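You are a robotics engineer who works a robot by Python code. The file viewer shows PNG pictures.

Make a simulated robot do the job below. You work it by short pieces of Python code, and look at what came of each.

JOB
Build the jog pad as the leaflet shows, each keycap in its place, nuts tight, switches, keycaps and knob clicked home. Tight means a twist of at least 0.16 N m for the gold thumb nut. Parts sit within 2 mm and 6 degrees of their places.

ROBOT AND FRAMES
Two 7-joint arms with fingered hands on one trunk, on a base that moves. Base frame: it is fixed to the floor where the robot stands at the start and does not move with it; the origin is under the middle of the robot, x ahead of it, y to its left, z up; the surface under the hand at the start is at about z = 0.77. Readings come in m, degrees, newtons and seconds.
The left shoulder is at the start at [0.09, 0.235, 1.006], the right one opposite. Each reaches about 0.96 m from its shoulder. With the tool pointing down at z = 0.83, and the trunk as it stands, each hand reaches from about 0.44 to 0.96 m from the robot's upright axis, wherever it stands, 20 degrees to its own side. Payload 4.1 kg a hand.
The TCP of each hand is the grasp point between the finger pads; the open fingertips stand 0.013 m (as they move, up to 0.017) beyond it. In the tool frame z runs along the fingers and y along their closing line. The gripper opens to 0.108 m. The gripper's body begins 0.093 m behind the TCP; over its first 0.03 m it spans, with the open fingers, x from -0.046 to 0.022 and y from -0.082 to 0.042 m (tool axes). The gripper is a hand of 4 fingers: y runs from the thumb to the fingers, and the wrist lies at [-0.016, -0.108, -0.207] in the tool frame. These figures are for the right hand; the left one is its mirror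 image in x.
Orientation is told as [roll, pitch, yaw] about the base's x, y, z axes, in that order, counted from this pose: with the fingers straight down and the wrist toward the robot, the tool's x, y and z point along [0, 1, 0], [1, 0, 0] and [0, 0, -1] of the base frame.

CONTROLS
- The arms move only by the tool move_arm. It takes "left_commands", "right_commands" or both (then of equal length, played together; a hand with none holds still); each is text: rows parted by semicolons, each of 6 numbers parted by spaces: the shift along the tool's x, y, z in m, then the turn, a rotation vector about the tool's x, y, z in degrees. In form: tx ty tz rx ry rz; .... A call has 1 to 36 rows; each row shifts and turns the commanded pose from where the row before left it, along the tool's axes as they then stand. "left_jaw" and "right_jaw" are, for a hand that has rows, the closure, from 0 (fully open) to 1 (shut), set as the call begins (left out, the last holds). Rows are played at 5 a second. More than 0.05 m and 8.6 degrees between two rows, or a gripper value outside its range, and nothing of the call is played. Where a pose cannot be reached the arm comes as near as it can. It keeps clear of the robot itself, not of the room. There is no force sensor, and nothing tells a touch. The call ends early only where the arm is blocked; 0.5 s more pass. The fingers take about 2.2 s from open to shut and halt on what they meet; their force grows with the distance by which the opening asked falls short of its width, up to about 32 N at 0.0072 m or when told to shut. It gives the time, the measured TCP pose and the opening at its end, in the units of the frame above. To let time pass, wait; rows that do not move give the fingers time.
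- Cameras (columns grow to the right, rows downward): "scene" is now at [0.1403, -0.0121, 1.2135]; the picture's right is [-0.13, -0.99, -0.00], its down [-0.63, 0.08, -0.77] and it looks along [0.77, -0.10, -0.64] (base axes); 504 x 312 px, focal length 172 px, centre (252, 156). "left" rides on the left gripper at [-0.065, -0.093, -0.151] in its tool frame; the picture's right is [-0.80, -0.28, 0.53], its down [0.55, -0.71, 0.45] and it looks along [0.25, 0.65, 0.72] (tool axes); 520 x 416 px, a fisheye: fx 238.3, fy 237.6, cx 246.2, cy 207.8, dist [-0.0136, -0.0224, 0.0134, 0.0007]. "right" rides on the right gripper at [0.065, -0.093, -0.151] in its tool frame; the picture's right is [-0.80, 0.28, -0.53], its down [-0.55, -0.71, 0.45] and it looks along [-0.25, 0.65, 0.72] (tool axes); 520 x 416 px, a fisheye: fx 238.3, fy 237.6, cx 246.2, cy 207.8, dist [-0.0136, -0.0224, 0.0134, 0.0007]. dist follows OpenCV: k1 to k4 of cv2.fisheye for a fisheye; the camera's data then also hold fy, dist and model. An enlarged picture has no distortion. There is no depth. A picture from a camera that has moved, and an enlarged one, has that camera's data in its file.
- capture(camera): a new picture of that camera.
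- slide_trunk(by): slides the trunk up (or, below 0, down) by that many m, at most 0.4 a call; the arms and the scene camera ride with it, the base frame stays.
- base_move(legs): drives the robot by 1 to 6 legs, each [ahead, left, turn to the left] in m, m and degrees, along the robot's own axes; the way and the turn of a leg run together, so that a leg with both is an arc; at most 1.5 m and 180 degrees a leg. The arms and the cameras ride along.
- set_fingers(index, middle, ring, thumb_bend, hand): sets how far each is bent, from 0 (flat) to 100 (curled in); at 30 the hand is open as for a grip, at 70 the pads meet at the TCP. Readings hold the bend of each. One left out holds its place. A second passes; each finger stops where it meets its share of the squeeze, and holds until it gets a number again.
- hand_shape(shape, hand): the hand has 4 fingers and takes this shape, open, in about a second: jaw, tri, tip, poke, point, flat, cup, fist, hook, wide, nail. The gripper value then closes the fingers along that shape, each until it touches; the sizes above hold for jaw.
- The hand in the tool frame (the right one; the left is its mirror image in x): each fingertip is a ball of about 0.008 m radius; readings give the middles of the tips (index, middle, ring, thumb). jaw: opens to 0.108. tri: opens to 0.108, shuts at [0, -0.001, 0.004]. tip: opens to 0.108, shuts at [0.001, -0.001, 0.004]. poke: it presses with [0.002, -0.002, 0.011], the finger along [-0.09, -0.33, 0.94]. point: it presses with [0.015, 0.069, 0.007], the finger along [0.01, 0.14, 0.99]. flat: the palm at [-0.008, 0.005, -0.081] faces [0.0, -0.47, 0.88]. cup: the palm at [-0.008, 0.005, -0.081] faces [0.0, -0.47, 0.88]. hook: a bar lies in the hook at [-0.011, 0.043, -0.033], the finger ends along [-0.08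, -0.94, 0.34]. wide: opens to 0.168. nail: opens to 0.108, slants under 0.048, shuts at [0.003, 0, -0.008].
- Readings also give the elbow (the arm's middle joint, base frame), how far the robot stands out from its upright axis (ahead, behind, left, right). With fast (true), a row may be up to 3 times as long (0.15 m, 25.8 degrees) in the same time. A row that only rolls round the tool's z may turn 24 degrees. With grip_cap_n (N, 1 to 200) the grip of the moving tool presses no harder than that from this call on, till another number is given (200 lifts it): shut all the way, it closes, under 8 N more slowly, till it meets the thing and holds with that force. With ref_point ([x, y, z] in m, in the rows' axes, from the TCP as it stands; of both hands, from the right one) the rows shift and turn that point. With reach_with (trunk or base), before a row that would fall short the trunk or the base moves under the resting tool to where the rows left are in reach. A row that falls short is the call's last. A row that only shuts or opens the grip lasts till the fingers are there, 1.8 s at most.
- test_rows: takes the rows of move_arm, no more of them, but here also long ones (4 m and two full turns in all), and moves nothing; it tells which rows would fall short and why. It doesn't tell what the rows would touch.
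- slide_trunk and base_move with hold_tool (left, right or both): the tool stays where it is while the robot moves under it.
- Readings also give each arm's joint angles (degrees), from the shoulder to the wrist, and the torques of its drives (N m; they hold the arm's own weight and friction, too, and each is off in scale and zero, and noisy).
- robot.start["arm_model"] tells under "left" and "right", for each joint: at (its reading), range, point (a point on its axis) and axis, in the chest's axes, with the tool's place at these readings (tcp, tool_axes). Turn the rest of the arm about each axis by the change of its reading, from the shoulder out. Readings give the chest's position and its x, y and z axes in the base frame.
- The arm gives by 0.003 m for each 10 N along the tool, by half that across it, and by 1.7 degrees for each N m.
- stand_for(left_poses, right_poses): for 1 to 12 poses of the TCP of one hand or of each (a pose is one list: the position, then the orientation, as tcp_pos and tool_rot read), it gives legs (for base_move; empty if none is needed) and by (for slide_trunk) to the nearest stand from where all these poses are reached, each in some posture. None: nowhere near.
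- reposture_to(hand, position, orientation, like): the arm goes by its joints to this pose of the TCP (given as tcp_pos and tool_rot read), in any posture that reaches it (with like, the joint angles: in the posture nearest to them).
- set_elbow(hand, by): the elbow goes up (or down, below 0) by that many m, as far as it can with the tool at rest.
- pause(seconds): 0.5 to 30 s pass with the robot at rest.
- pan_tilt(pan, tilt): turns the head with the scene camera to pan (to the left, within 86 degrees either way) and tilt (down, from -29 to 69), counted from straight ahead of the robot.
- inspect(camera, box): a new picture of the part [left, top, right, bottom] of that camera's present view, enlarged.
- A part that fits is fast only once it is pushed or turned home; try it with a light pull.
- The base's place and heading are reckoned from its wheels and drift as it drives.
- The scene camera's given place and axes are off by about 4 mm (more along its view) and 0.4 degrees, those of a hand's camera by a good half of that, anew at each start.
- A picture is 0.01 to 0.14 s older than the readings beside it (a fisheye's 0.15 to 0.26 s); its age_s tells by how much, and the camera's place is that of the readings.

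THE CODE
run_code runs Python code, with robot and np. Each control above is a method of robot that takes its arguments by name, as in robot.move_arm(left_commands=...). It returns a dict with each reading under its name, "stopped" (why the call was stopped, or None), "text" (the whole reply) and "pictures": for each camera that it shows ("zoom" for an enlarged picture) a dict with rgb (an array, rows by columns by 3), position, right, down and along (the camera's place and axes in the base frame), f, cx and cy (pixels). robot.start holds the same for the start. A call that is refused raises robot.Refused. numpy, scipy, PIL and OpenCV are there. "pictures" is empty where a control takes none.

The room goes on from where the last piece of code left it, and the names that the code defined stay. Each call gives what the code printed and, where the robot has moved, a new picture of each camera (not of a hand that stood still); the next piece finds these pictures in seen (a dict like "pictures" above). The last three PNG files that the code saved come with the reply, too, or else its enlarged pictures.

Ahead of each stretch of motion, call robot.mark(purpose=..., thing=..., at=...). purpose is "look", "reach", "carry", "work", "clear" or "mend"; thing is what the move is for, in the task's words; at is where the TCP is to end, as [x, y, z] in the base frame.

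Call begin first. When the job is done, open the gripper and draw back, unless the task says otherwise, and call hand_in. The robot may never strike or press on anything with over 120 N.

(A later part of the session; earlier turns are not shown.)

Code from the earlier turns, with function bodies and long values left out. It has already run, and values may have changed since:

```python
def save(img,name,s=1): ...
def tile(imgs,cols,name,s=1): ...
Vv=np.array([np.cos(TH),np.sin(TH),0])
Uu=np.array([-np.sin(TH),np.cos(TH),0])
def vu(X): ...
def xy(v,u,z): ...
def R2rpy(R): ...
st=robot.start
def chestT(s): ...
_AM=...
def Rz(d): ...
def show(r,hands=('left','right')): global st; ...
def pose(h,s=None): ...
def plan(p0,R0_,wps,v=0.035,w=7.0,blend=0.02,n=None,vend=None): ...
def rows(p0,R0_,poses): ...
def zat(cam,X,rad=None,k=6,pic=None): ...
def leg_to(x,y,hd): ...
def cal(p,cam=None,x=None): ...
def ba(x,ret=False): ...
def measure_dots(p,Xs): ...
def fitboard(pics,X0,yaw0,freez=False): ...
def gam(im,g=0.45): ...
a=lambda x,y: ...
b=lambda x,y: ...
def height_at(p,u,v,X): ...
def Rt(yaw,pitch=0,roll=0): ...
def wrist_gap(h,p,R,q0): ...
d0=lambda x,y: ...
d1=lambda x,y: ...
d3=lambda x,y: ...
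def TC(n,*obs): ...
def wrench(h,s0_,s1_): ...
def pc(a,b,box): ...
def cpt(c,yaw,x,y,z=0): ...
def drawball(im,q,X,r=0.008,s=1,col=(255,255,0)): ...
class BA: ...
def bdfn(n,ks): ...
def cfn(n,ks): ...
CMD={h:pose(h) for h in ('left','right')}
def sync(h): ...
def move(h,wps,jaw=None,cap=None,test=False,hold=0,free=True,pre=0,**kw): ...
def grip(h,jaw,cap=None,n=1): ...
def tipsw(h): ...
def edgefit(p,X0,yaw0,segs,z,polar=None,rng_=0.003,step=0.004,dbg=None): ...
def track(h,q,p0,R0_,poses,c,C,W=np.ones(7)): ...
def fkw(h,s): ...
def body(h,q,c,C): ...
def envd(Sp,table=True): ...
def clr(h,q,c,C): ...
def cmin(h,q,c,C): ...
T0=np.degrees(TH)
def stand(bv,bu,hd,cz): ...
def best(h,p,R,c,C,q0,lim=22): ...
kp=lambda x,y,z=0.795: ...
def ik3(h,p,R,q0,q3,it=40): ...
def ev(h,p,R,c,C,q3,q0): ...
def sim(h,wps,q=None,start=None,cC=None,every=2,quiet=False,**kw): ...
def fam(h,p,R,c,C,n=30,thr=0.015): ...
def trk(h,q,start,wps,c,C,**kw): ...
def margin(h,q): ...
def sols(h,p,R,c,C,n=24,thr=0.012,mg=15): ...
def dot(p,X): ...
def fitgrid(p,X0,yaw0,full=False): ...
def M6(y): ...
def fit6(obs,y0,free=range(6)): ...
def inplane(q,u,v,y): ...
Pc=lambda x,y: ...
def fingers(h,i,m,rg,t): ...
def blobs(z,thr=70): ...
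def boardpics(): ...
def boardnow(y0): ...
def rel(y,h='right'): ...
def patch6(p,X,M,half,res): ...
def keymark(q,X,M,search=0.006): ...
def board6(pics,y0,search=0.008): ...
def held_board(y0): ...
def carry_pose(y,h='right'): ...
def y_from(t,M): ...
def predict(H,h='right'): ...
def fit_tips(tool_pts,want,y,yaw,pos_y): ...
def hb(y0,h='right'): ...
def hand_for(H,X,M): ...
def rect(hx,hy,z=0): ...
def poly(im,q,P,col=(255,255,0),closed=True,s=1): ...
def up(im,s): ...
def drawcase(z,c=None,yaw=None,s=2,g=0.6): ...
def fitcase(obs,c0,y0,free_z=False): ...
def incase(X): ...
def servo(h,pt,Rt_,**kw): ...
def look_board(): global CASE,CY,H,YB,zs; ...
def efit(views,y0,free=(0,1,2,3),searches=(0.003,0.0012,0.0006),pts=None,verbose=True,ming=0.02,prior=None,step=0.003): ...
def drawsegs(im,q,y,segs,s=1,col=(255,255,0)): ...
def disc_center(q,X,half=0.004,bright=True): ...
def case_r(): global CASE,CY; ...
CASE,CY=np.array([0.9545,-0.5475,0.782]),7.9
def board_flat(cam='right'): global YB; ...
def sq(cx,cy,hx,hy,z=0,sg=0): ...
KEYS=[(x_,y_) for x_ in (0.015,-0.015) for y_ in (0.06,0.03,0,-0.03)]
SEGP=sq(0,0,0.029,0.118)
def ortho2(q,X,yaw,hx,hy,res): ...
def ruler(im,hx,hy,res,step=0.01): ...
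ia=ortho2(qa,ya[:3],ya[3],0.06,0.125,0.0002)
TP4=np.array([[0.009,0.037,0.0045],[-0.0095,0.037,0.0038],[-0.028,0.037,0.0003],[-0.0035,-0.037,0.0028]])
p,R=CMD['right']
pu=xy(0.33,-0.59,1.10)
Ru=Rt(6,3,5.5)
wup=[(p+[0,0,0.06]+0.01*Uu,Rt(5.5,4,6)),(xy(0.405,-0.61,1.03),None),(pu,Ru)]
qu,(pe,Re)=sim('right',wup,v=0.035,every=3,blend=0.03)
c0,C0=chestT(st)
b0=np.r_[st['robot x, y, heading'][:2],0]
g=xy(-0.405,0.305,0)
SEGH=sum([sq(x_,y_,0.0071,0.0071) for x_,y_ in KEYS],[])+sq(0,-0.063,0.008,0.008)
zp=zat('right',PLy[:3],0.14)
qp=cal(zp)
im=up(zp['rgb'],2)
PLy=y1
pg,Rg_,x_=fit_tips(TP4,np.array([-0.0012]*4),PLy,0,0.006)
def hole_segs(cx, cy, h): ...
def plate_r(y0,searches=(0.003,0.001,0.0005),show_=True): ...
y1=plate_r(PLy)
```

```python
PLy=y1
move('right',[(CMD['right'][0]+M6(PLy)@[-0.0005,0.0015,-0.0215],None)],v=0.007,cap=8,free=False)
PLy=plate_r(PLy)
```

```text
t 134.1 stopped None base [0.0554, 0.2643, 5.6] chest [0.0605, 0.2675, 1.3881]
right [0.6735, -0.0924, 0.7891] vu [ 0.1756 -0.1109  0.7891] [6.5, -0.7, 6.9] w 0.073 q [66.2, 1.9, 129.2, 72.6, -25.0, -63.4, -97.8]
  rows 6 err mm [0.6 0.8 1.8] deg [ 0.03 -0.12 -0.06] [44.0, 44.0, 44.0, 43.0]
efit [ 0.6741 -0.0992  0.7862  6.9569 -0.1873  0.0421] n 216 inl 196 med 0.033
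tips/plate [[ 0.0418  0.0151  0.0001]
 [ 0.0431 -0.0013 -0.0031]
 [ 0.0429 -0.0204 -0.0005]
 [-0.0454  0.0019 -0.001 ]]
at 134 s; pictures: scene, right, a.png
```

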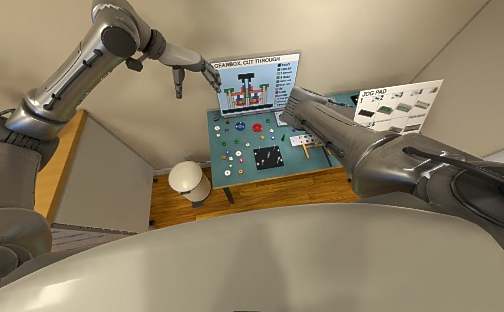

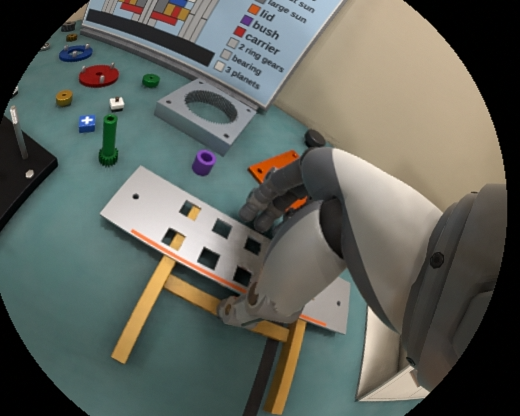

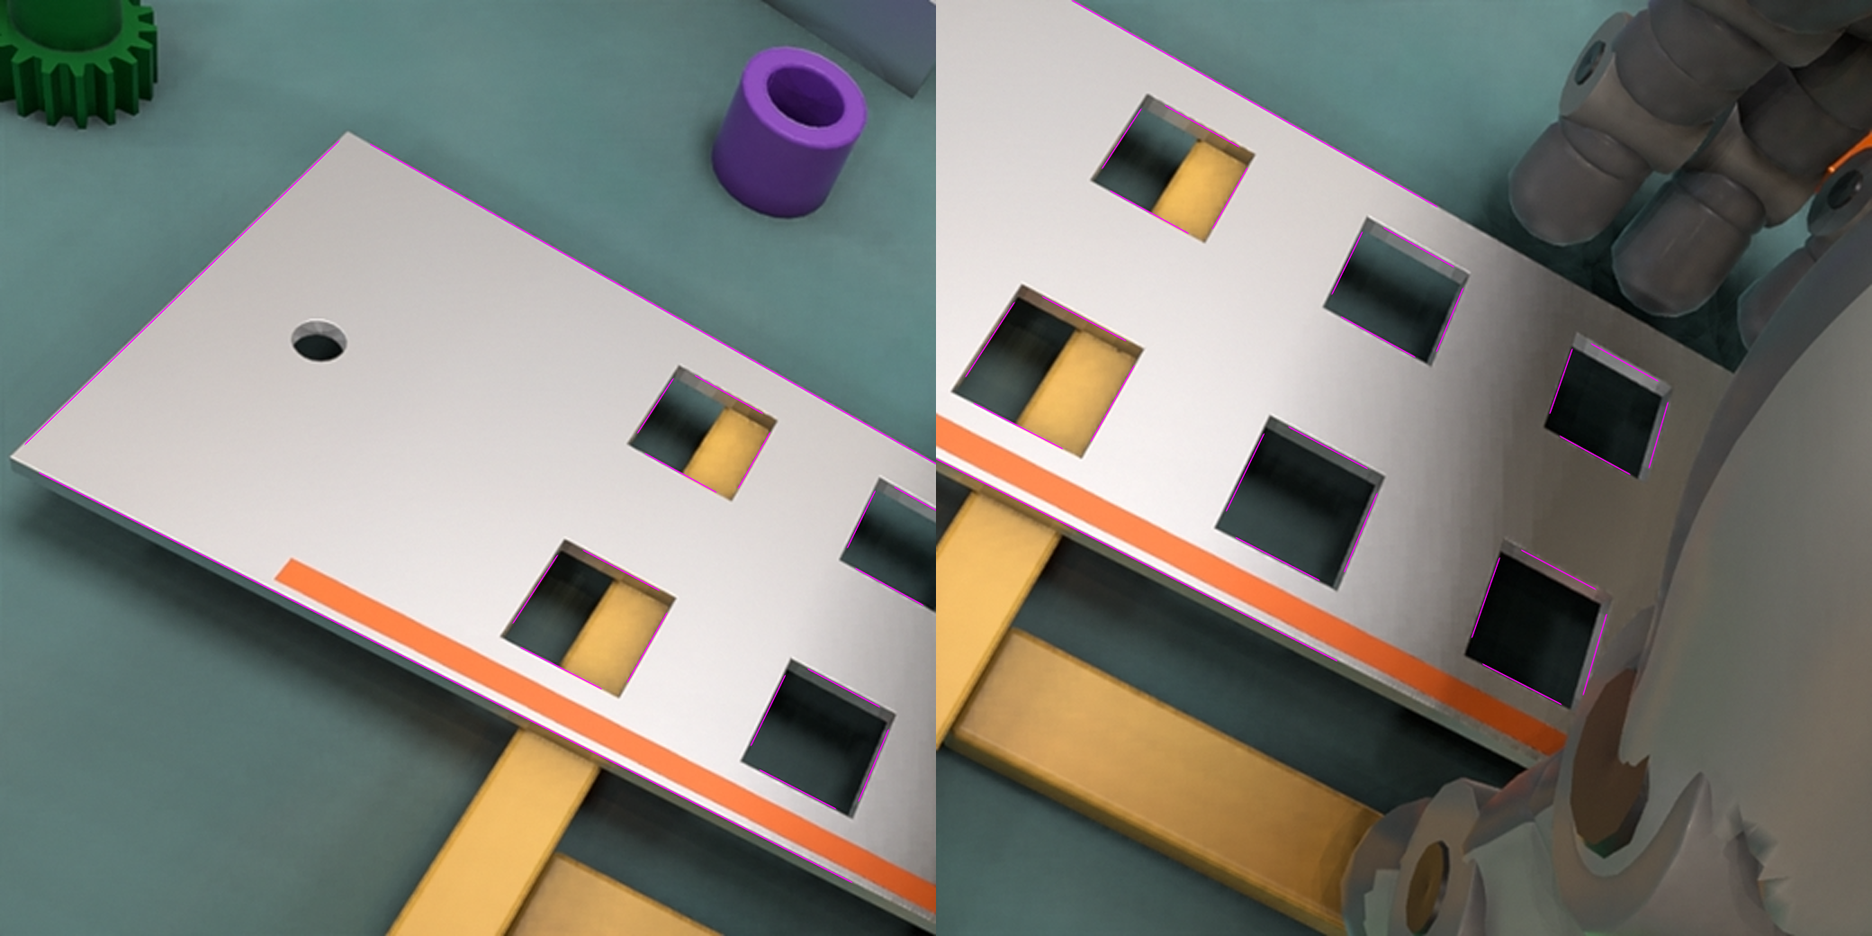

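```python
fingers('right',51,51,51.5,52)
r=show(robot.pause(seconds=1.2),('right',));print(r['right_bend'],r['right_fingertips'])
PLy=plate_r(PLy);H=carry_pose(PLy)
if r['right_width']<0.0585:
    robot.mark(purpose='carry',thing='plate',at=[float(x) for x in cpt(CASE,CY,0,0,0.012)])
    r=move('right',[(CMD['right'][0]+[0,0,0.010],None)],v=0.005,free=False);print(r['right_fingertips'])
    PLy=plate_r(predict(H));print(rel(PLy))
```

```text
t 135.3 stopped None base [0.0554, 0.2643, 5.6] chest [0.0601, 0.2677, 1.3881]
right [0.6731, -0.0927, 0.7907] vu [ 0.1752 -0.1111  0.7907] [6.4, -0.6, 6.9] w 0.0564 q [66.3, 1.9, 129.1, 72.5, -25.3, -63.2, -97.6]
   [49.0, 50.0, 51.0, 53.0] [[0.0076, 0.0361, 0.0045], [-0.0102, 0.035, 0.0045], [-0.0269, 0.0352, -0.0006], [-0.0027, -0.0351, 0.0039]]
t 136.5 stopped None base [0.0554, 0.2643, 5.6] chest [0.0603, 0.2677, 1.3881]
right [0.6732, -0.0926, 0.7906] vu [ 0.1753 -0.111   0.7906] [6.4, -0.7, 6.9] w 0.0566 q [66.3, 1.9, 129.1, 72.6, -25.2, -63.2, -97.7]
[49.0, 50.0, 51.0, 52.0] [[0.0101, 0.0351, 0.0037], [-0.0089, 0.035, 0.0053], [-0.0269, 0.0352, -0.0006], [-0.0027, -0.0351, 0.0039]]
efit [ 0.6736 -0.0983  0.7869  6.0738 -0.17    0.0669] n 214 inl 196 med 0.031
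tips/plate [[ 0.0352  0.0167  0.0014]
 [ 0.0354 -0.002  -0.0023]
 [ 0.0358 -0.0206  0.0016]
 [-0.0348  0.003  -0.0008]]
t 137.8 stopped None base [0.0554, 0.2643, 5.6] chest [0.0607, 0.2675, 1.3878]
right [0.6726, -0.0938, 0.7987] vu [ 0.1746 -0.1122  0.7987] [6.5, -0.8, 6.8] w 0.0566 q [67.5, 1.9, 129.7, 74.5, -25.7, -64.3, -98.2]
  rows 5 err mm [-0.3 -0.6  1.4] deg [ 0.04 -0.22 -0.16] [50.0, 50.0, 51.0, 52.0]
[[0.0101, 0.0351, 0.0037], [-0.0089, 0.035, 0.0053], [-0.0269, 0.0352, -0.0006], [-0.0027, -0.0351, 0.0039]]
efit [ 0.6719 -0.1     0.7962  6.0822 -0.831  -0.2267] n 216 inl 201 med 0.039
tips/plate [[ 0.0364  0.017   0.    ]
 [ 0.0365 -0.0017 -0.0038]
 [ 0.0369 -0.0202 -0.    ]
 [-0.0337  0.0034 -0.0016]]
(array([-0.0063, -0.0015,  0.0018]), array([-0.0702, -6.7368,  0.7154]))
at 138 s; pictures: scene, right, a.png
```

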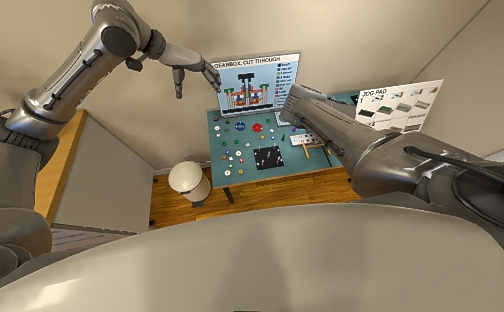

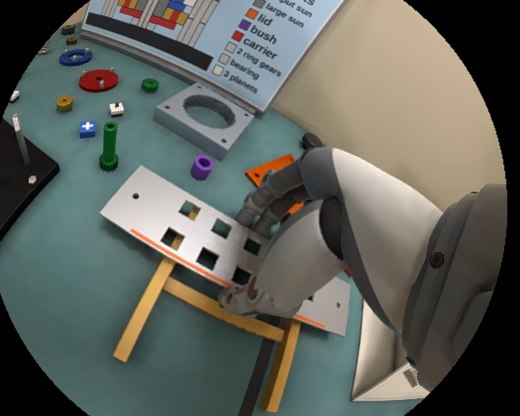

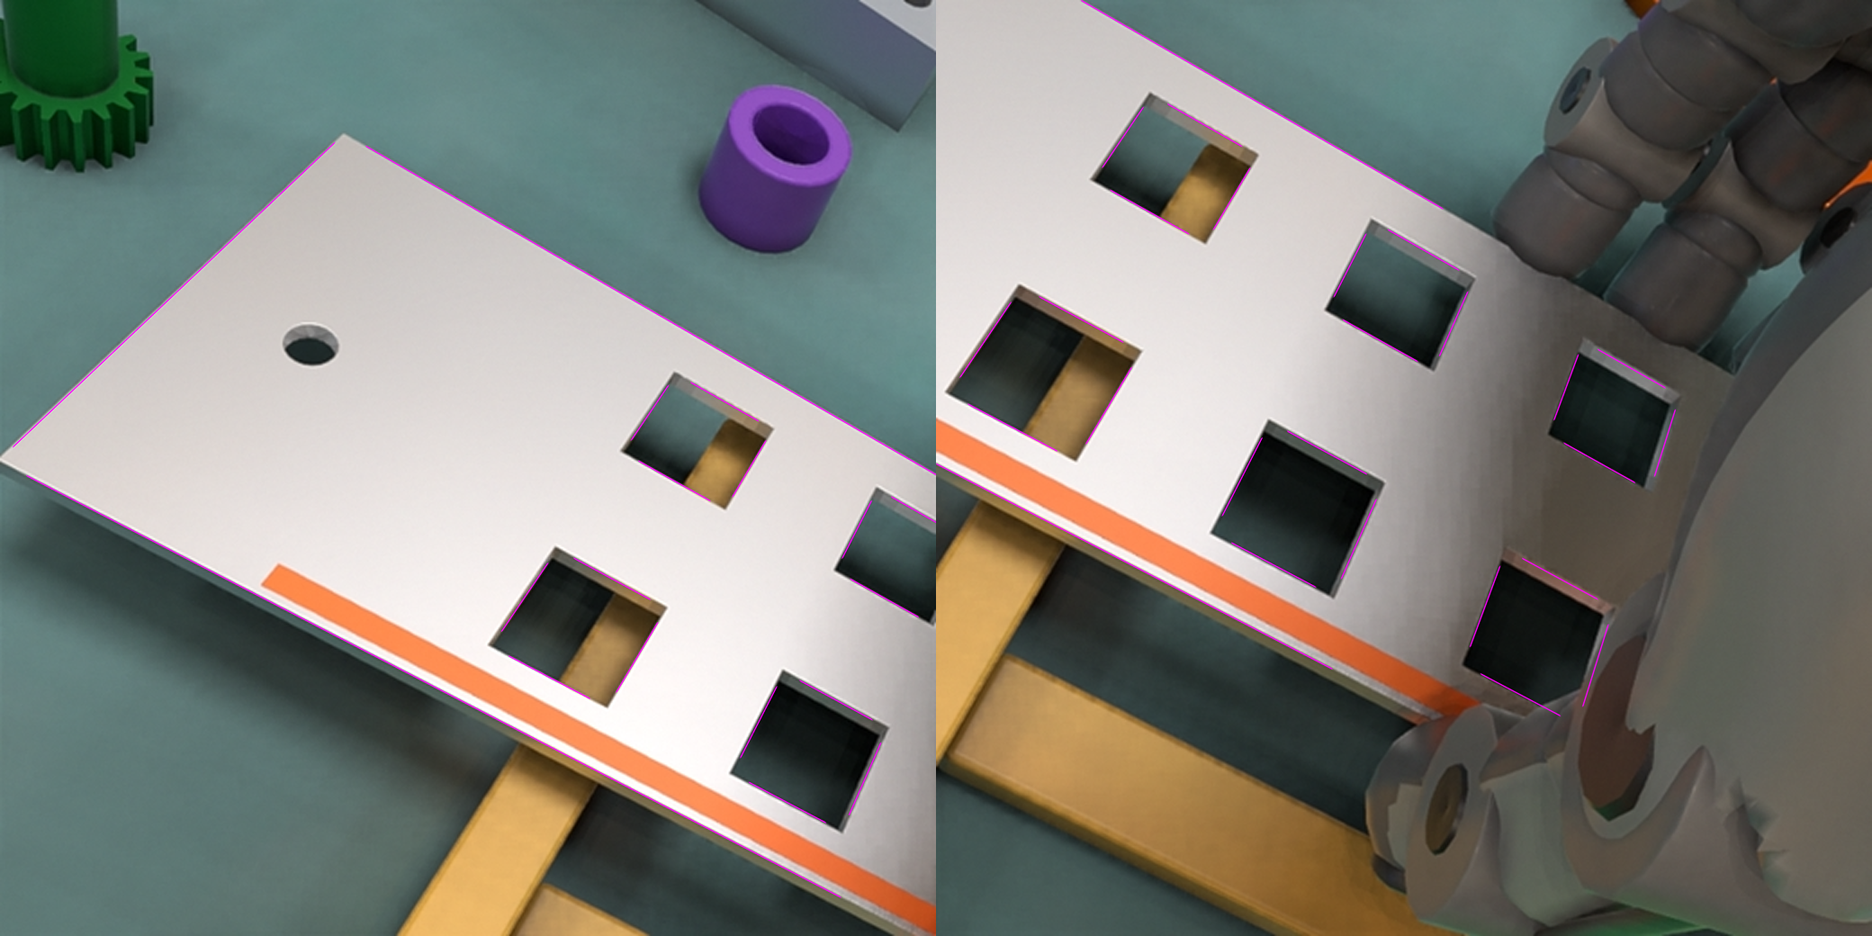

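```python
H=carry_pose(PLy)
move('right',[(xy(0.178,-0.125,1.10),Rt(7,2,6.5))],v=0.035)
PLy=plate_r(predict(H));print(rel(PLy));H=carry_pose(PLy)
g=xy(-0.257,-0.157,0);r=show(robot.base_move(legs=[leg_to(g[0],g[1],T0)]));sync('right');sync('left')
PLy=plate_r(predict(H));print(rel(PLy));H=carry_pose(PLy)
def board_l(y0):
    z=zat('left',y0[:3],0.08);y,n_,e=board6([z],y0,0.01);print('board(left)',y,n_,e);return y,z
YB,zl=board_l(np.r_[cpt(CASE,CY,-0.0006,0.0156,-0.0014),CY,0,0])
zc=zat('left',CASE,0.14);tile([drawcase(zc)],1,'b.png',0.8)
```

```text
t 140.4 stopped None base [0.0554, 0.2643, 5.6] chest [0.0608, 0.2676, 1.3876]
right [0.6781, -0.1051, 1.1008] vu [ 0.1789 -0.124   1.1008] [6.3, 2.0, 6.9] w 0.0566 q [95.8, 1.8, 118.8, 100.7, -53.0, -83.7, -88.8]
  rows 11 err mm [0.8 1.1 0.8] deg [-0.2  -0.02 -0.09] [50.0, 50.0, 51.0, 52.0]
efit [ 0.677  -0.1116  1.0978  5.7021  1.8509 -0.509 ] n 207 inl 181 med 0.03
tips/plate [[ 0.0365  0.0175  0.0006]
 [ 0.0368 -0.0012 -0.0032]
 [ 0.0374 -0.0197  0.0005]
 [-0.0338  0.0035 -0.0008]]
(array([-0.0066, -0.0018,  0.0024]), array([-0.2095, -6.7685,  1.1888]))
t 143.4 stopped None base [0.2464, -0.1844, 6.1] chest [0.2549, -0.179, 1.3878]
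left [0.8062, -0.0396, 1.191] vu [ 0.313  -0.0719  1.191 ] [0.1, -0.1, -74.2] w 0.1074 q [53.2, 45.8, -36.6, 120.0, 83.6, -79.1, -6.8]
right [0.8741, -0.5486, 1.1011] vu [ 0.3287 -0.5851  1.1011] [6.5, 1.9, 7.2] w 0.0566 q [95.8, 1.9, 118.9, 100.6, -52.9, -83.9, -88.8]
efit [ 0.8736 -0.5542  1.098   6.0755  1.7369 -0.1888] n 211 inl 187 med 0.041
tips/plate [[ 0.0359  0.0167  0.0005]
 [ 0.0361 -0.002  -0.0032]
 [ 0.0367 -0.0206  0.0005]
 [-0.0345  0.0028 -0.0008]]
(array([-0.0058, -0.0011,  0.0025]), array([-0.2249, -6.6529,  1.1138]))
board(left) [ 0.9536 -0.5355  0.785   7.9481  0.0181 -0.2205] 8 0.02
at 143 s; pictures: scene, right, left, a.png, b.png
```

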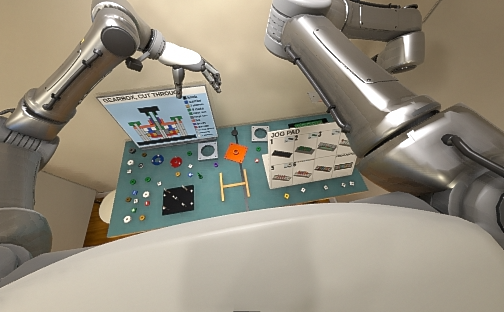

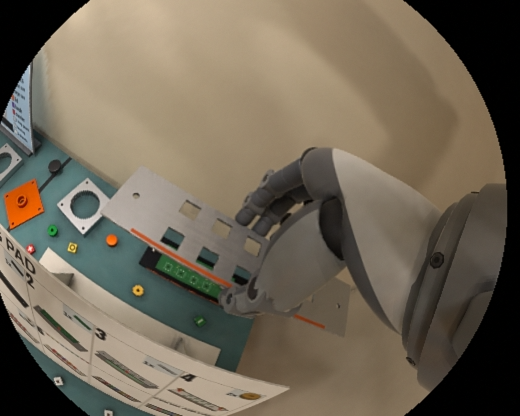

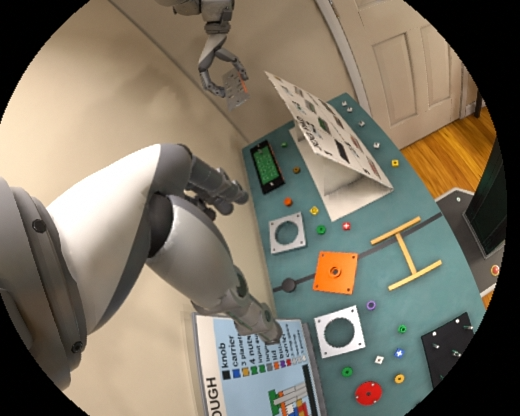

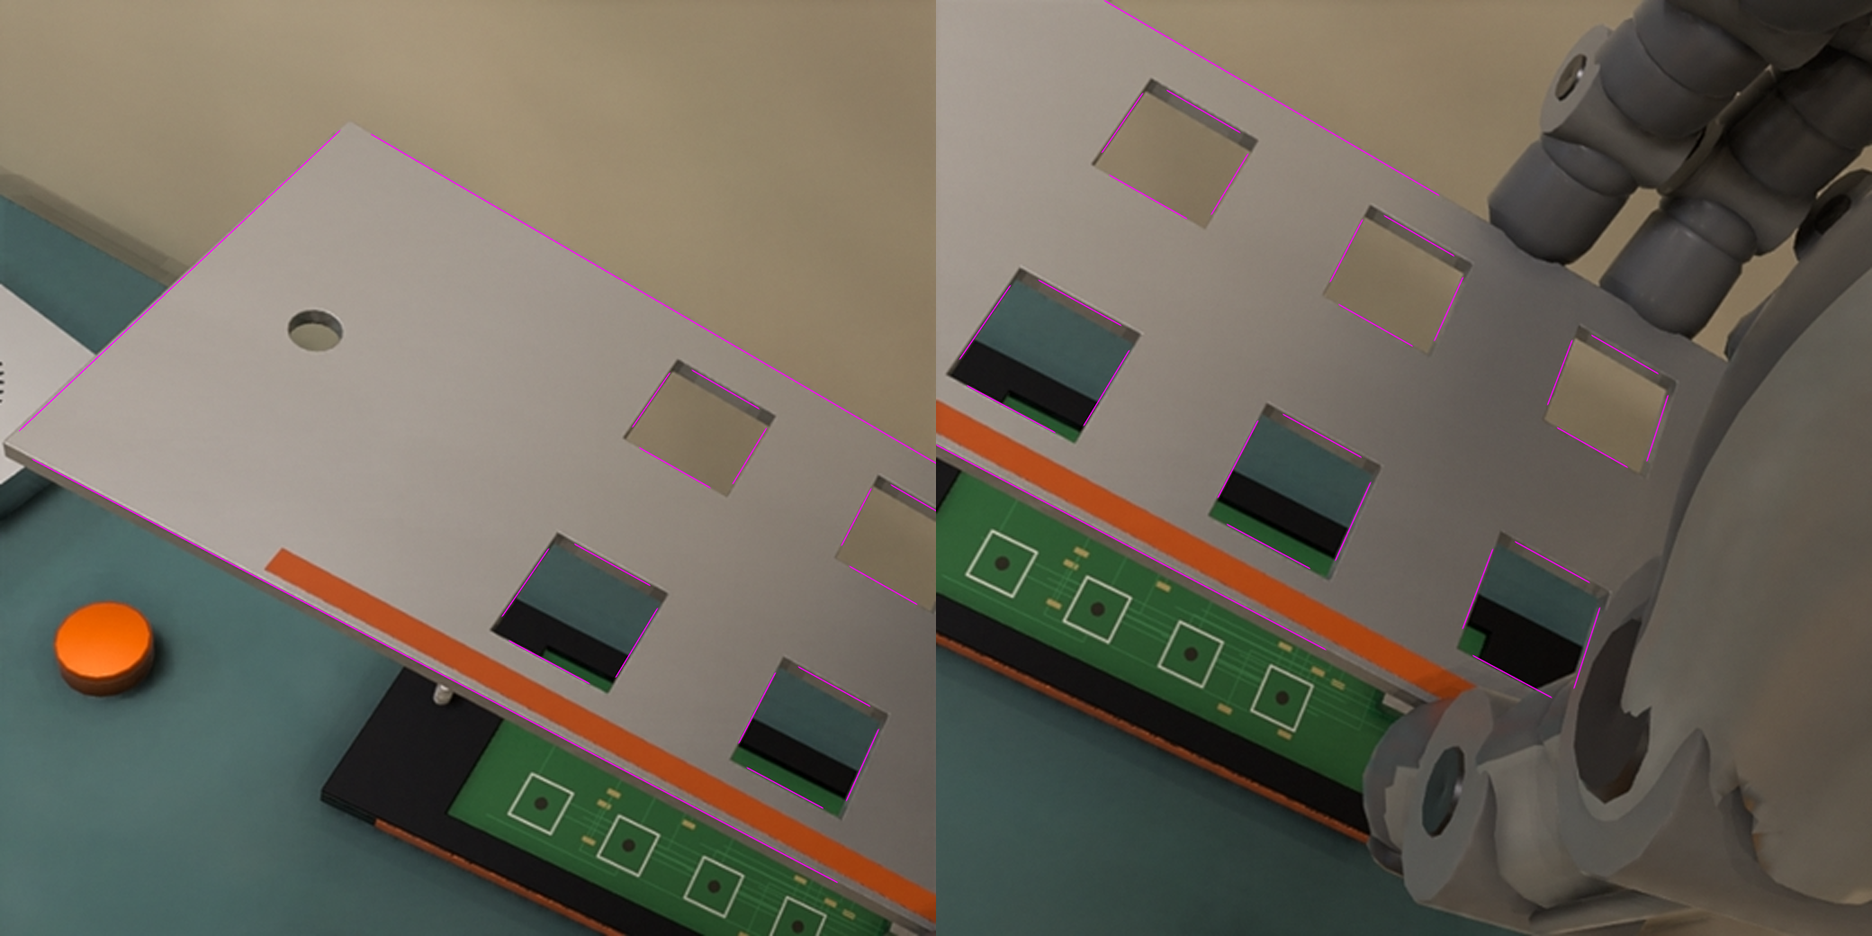

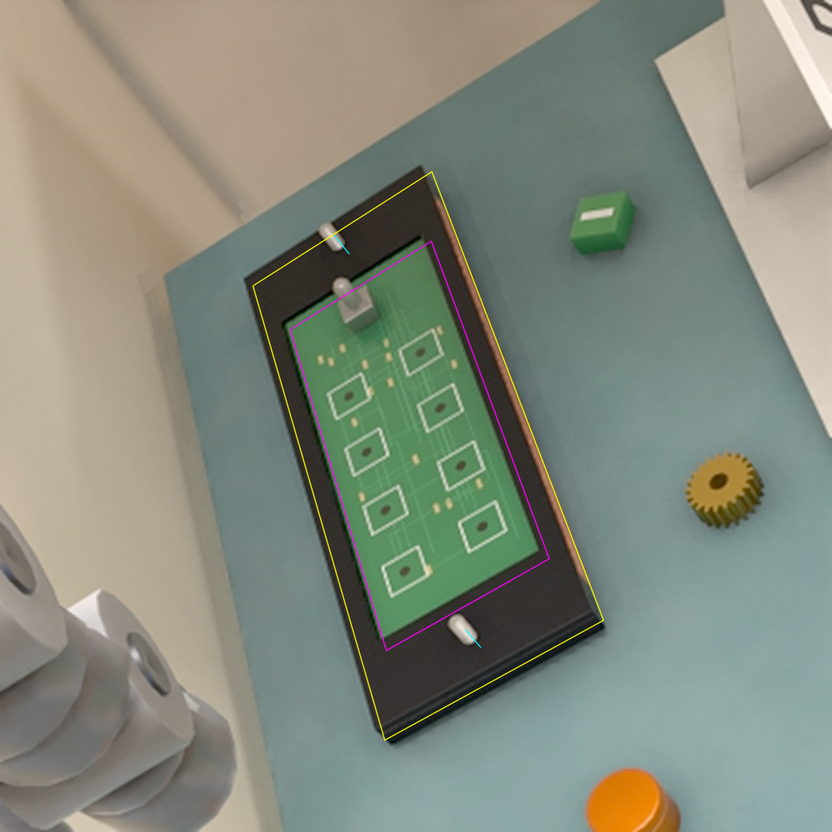

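```python
CASE=np.array([0.957,-0.5525,0.7835]);CY=7.95
Mfin=Rz(CY);pf,Rf=hand_for(H,cpt(CASE,CY,0,0,0.003),Mfin);print(vu(pf),R2rpy(Rf))
Rd=Rt(R2rpy(Rf)[2],3,R2rpy(Rf)[0])
wps=[(pf+[0,0,0.27]+Vv*-0.01,Rd),(pf+[0,0,0.10],Rd),(pf+[0,0,0.04],Rf)]
sim('right',wps+[(pf+[0,0,0.008],Rf)],v=0.028,quiet=True)
move('right',wps,v=0.028,free=False)
PLy=plate_r(predict(H));print(rel(PLy));H=carry_pose(PLy)
zc=zat('left',cpt(CASE,CY,0,0.0,0.02),0.13);zc2=zat('left',cpt(CASE,CY,0,0.09,0.02),k=9);zr=zat('right',cpt(CASE,CY,-0.025,0.06),0.06)
tile([drawcase(zc,s=2),drawcase(zr,s=2),drawcase(zc2,s=2)],2,'b.png',0.8)
```

```text
[ 0.4115 -0.5919  0.7897] [6.6547 0.1598 9.0744]
rows 15 worst (0.019, 'back', 2, 9) end [ 64   9 124  50 -35 -53 -83] 
t 146.7 stopped None base [0.2463, -0.1843, 6.1] chest [0.2546, -0.1806, 1.3872]
right [0.9581, -0.5465, 0.829] vu [ 0.4124 -0.5916  0.829 ] [6.7, 0.0, 8.8] w 0.0571 q [68.2, 7.3, 124.1, 56.7, -35.3, -57.0, -84.1]
  rows 14 err mm [ 0.9  0.4 -0.7] deg [ 0.07 -0.15 -0.27] [49.0, 50.0, 51.0, 52.0]
efit [ 0.9557 -0.5528  0.8261  7.3192  0.0163 -0.3539] n 222 inl 209 med 0.018
tips/plate [[ 0.038   0.0173  0.0005]
 [ 0.0384 -0.0014 -0.0034]
 [ 0.039  -0.02    0.0002]
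 [-0.0318  0.0026 -0.0013]]
(array([-0.0061, -0.0033,  0.0022]), array([-0.0657, -7.0533,  1.4804]))
at 147 s; pictures: scene, right, a.png, b.png
```

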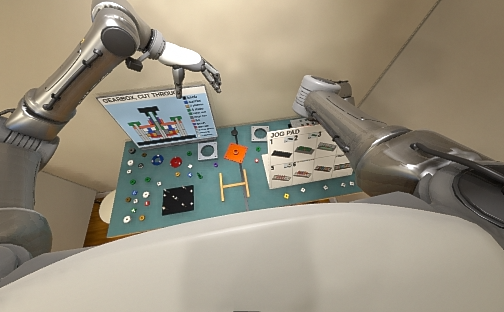

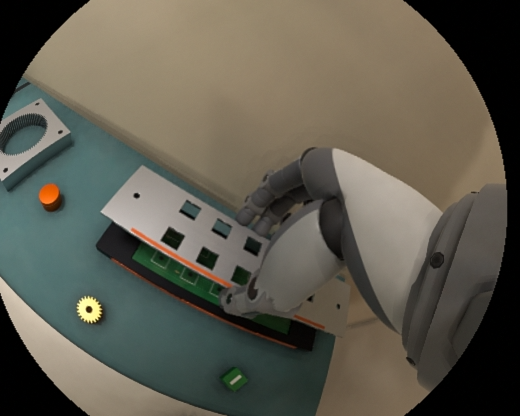

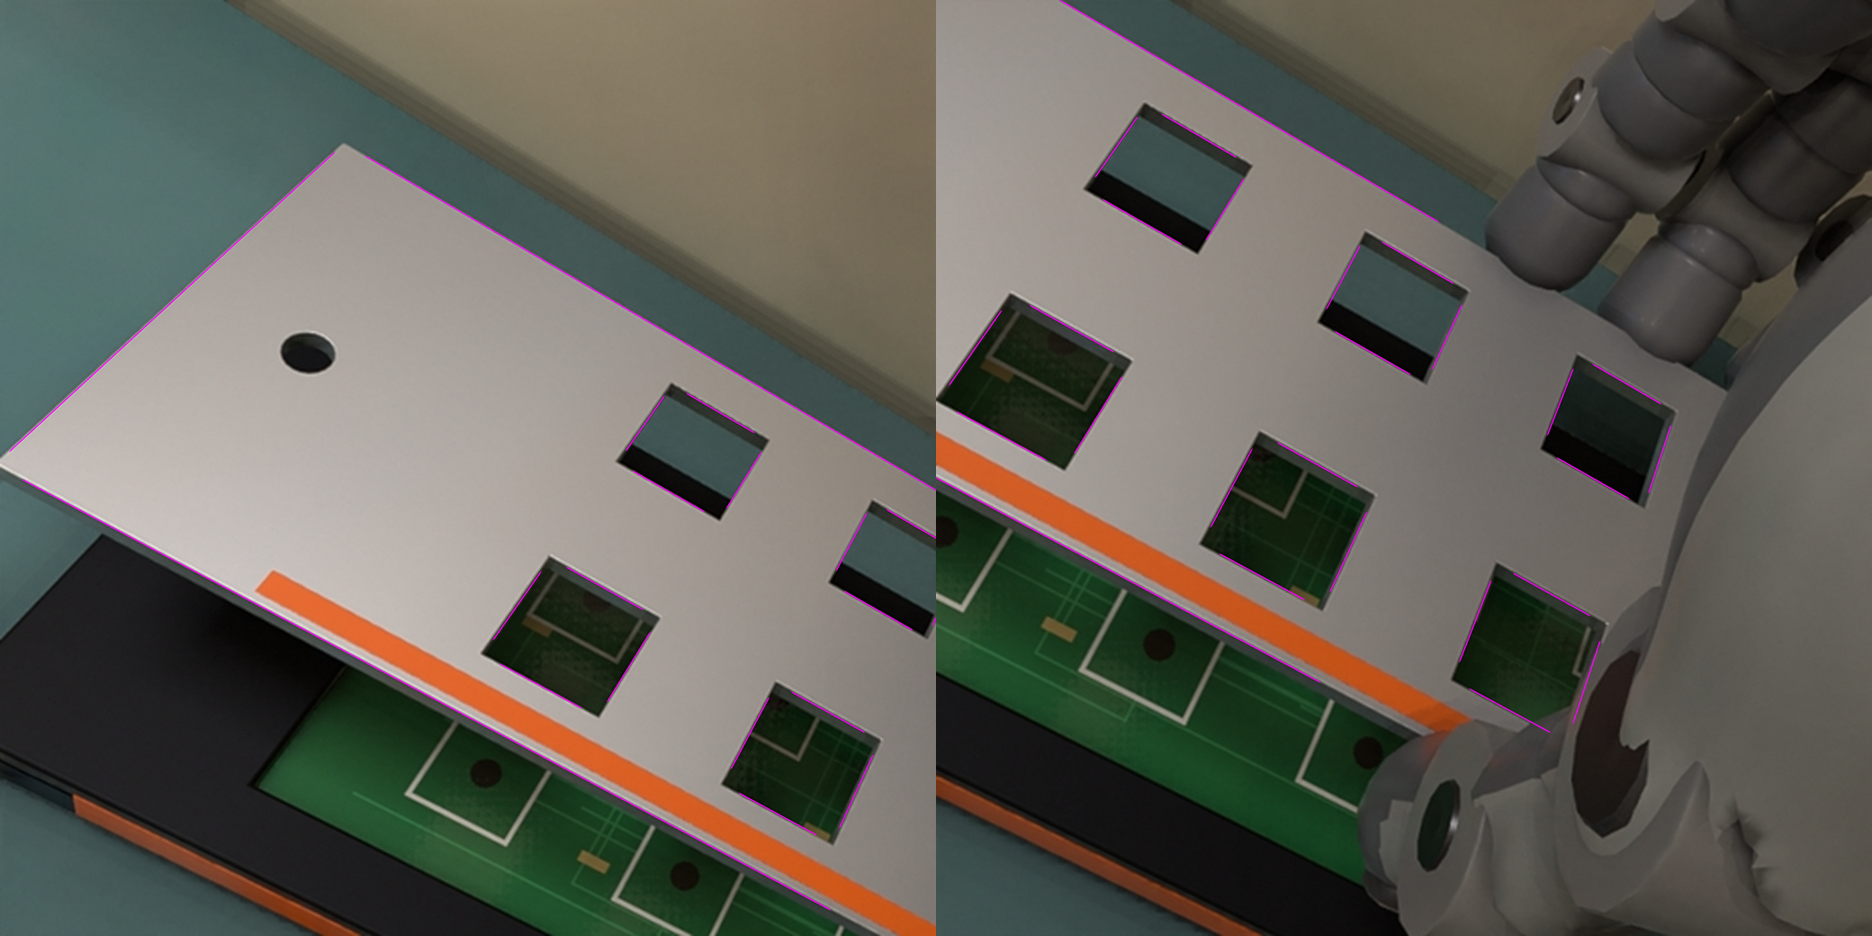

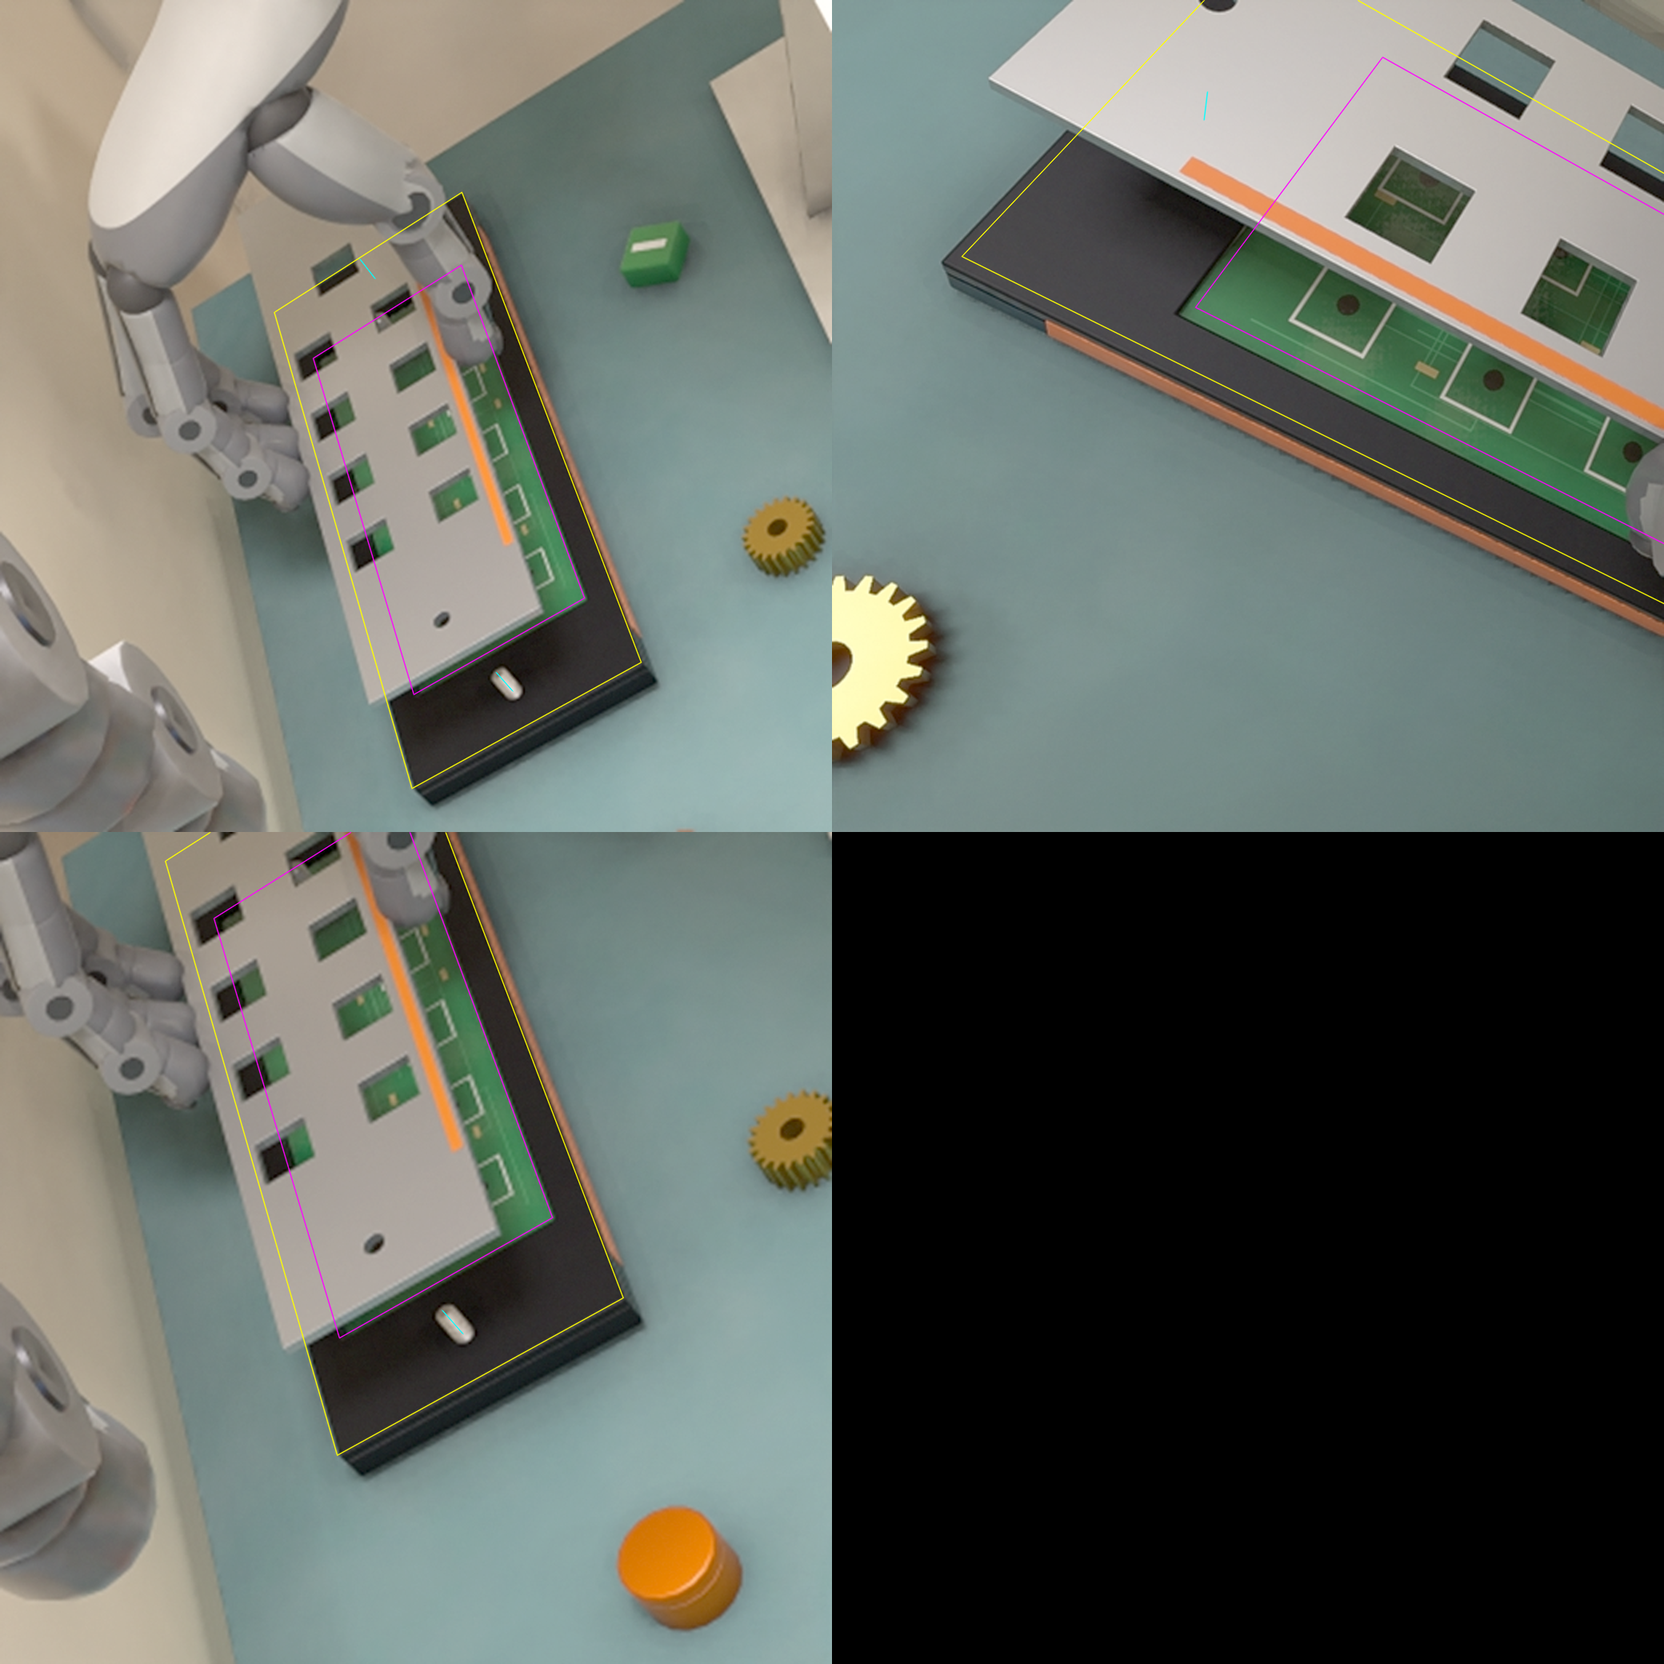

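```python
def case_r2(show_=True,x1=-0.022):
    global CASE,CY
    z1=zat('right',cpt(CASE,CY,-0.03,0.075),0.055);z2=zat('right',cpt(CASE,CY,-0.035,-0.095),0.05)
    S1=[((-.039,.118,0),(x1,.118,0),1),((-.04,.10,-.011),(-.04,.116,-.011),1),((-.04,0.02,-.011),(-.04,.086,-.011),(-1,0.3,0.5))]
    S2=[((-.04,-.116,-.011),(-.04,-.095,-.011),1),((-.04,-.086,-.011),(-.04,-.06,-.011),(-1,0.3,0.5)),((x1,-.118,0),(-.039,-.118,0),1)]
    V=[(cal(z1),S1),(cal(z2),S2)];y=efit(V,np.r_[CASE,CY,0,0],searches=(0.005,0.002,0.0006),step=0.002);CASE,CY=y[:3],y[3]
    ims=[]
    for q,S in V: im=up(gam(q['rgb'],0.6),2);drawsegs(im,q,y,S,2,(255,0,255));ims.append(im)
    if show_: tile(ims,2,'b.png',0.9)
def holes():
    P=incase(PLy[:3]+np.array([[0,0.103,-0.003],[0,-0.103,-0.003]])@M6(PLy).T);print('holes (bottom) in case',P-[[0,0.103,0],[0,-0.103,0]],'pitch',PLy[4]);return P
CASE=CASE+Rz(CY)@[-0.002,0.003,0]
case_r2();holes()
# left camera cross-check
def both_l():
    z=zat('left',cpt(CASE,CY,0,0.0,0.01),0.13);q=cal(z)
    Sc=[((-.038,.118,-.011),(.038,.118,-.011),1),((-.04,-.08,-.011),(-.04,.085,-.011),(-1,0.3,0.5)),((.04,.117,0),(.04,.10,0),1),((-.04,-.116,-.011),(-.04,-.095,-.011),1)]
    Sp=[((-.029,-.0,0),(-.029,.115,0),0),((.029,.115,0),(.029,.04,0),-1),((-.027,.118,-.003),(.027,.118,-.003),-1)]
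    for x_,y_ in KEYS: h=0.0071;Sp+=[((x_+h*.7,y_+h,0),(x_-h*.7,y_+h,0),-1),((x_-h,y_+h*.7,0),(x_-h,y_-h*.7,0),-1)]
    yc=efit([(q,Sc)],np.r_[CASE,CY,0,0],free=(0,1,3),searches=(0.005,0.002,0.001))
    yp=efit([(q,Sp)],np.r_[PLy[:3]+yc[:3]-CASE,PLy[3:]],free=(0,1,3),searches=(0.003,0.0015,0.001))
    print('left cam: holes in case',(yp[:3]+np.array([[0,0.103,-0.003],[0,-0.103,-0.003]])@M6(yp).T-yc[:3])@Rz(yc[3])-[[0,0.103,0],[0,-0.103,0]])
    im=up(gam(z['rgb'],0.6),2);drawsegs(im,q,yc,Sc,2);drawsegs(im,q,yp,Sp,2,(255,0,255));save(im,'a.png',1)
both_l()
```

```text
efit [ 0.9543 -0.5513  0.7837  7.8495  0.      0.    ] n 78 inl 72 med 0.021
holes (bottom) in case [[ 0.0022 -0.0016  0.0388]
 [ 0.0002 -0.0016  0.0401]] pitch 0.01634075197693262
efit [ 0.9563 -0.5521  0.7837  7.9002  0.      0.    ] n 89 inl 85 med 0.058
efit [ 0.9582 -0.553   0.8261  7.5946  0.0163 -0.3539] n 129 inl 104 med 0.1
left cam: holes in case [[ 0.0022 -0.0011  0.0388]
 [ 0.0011 -0.0011  0.0401]]
at 147 s; pictures: b.png, a.png
```

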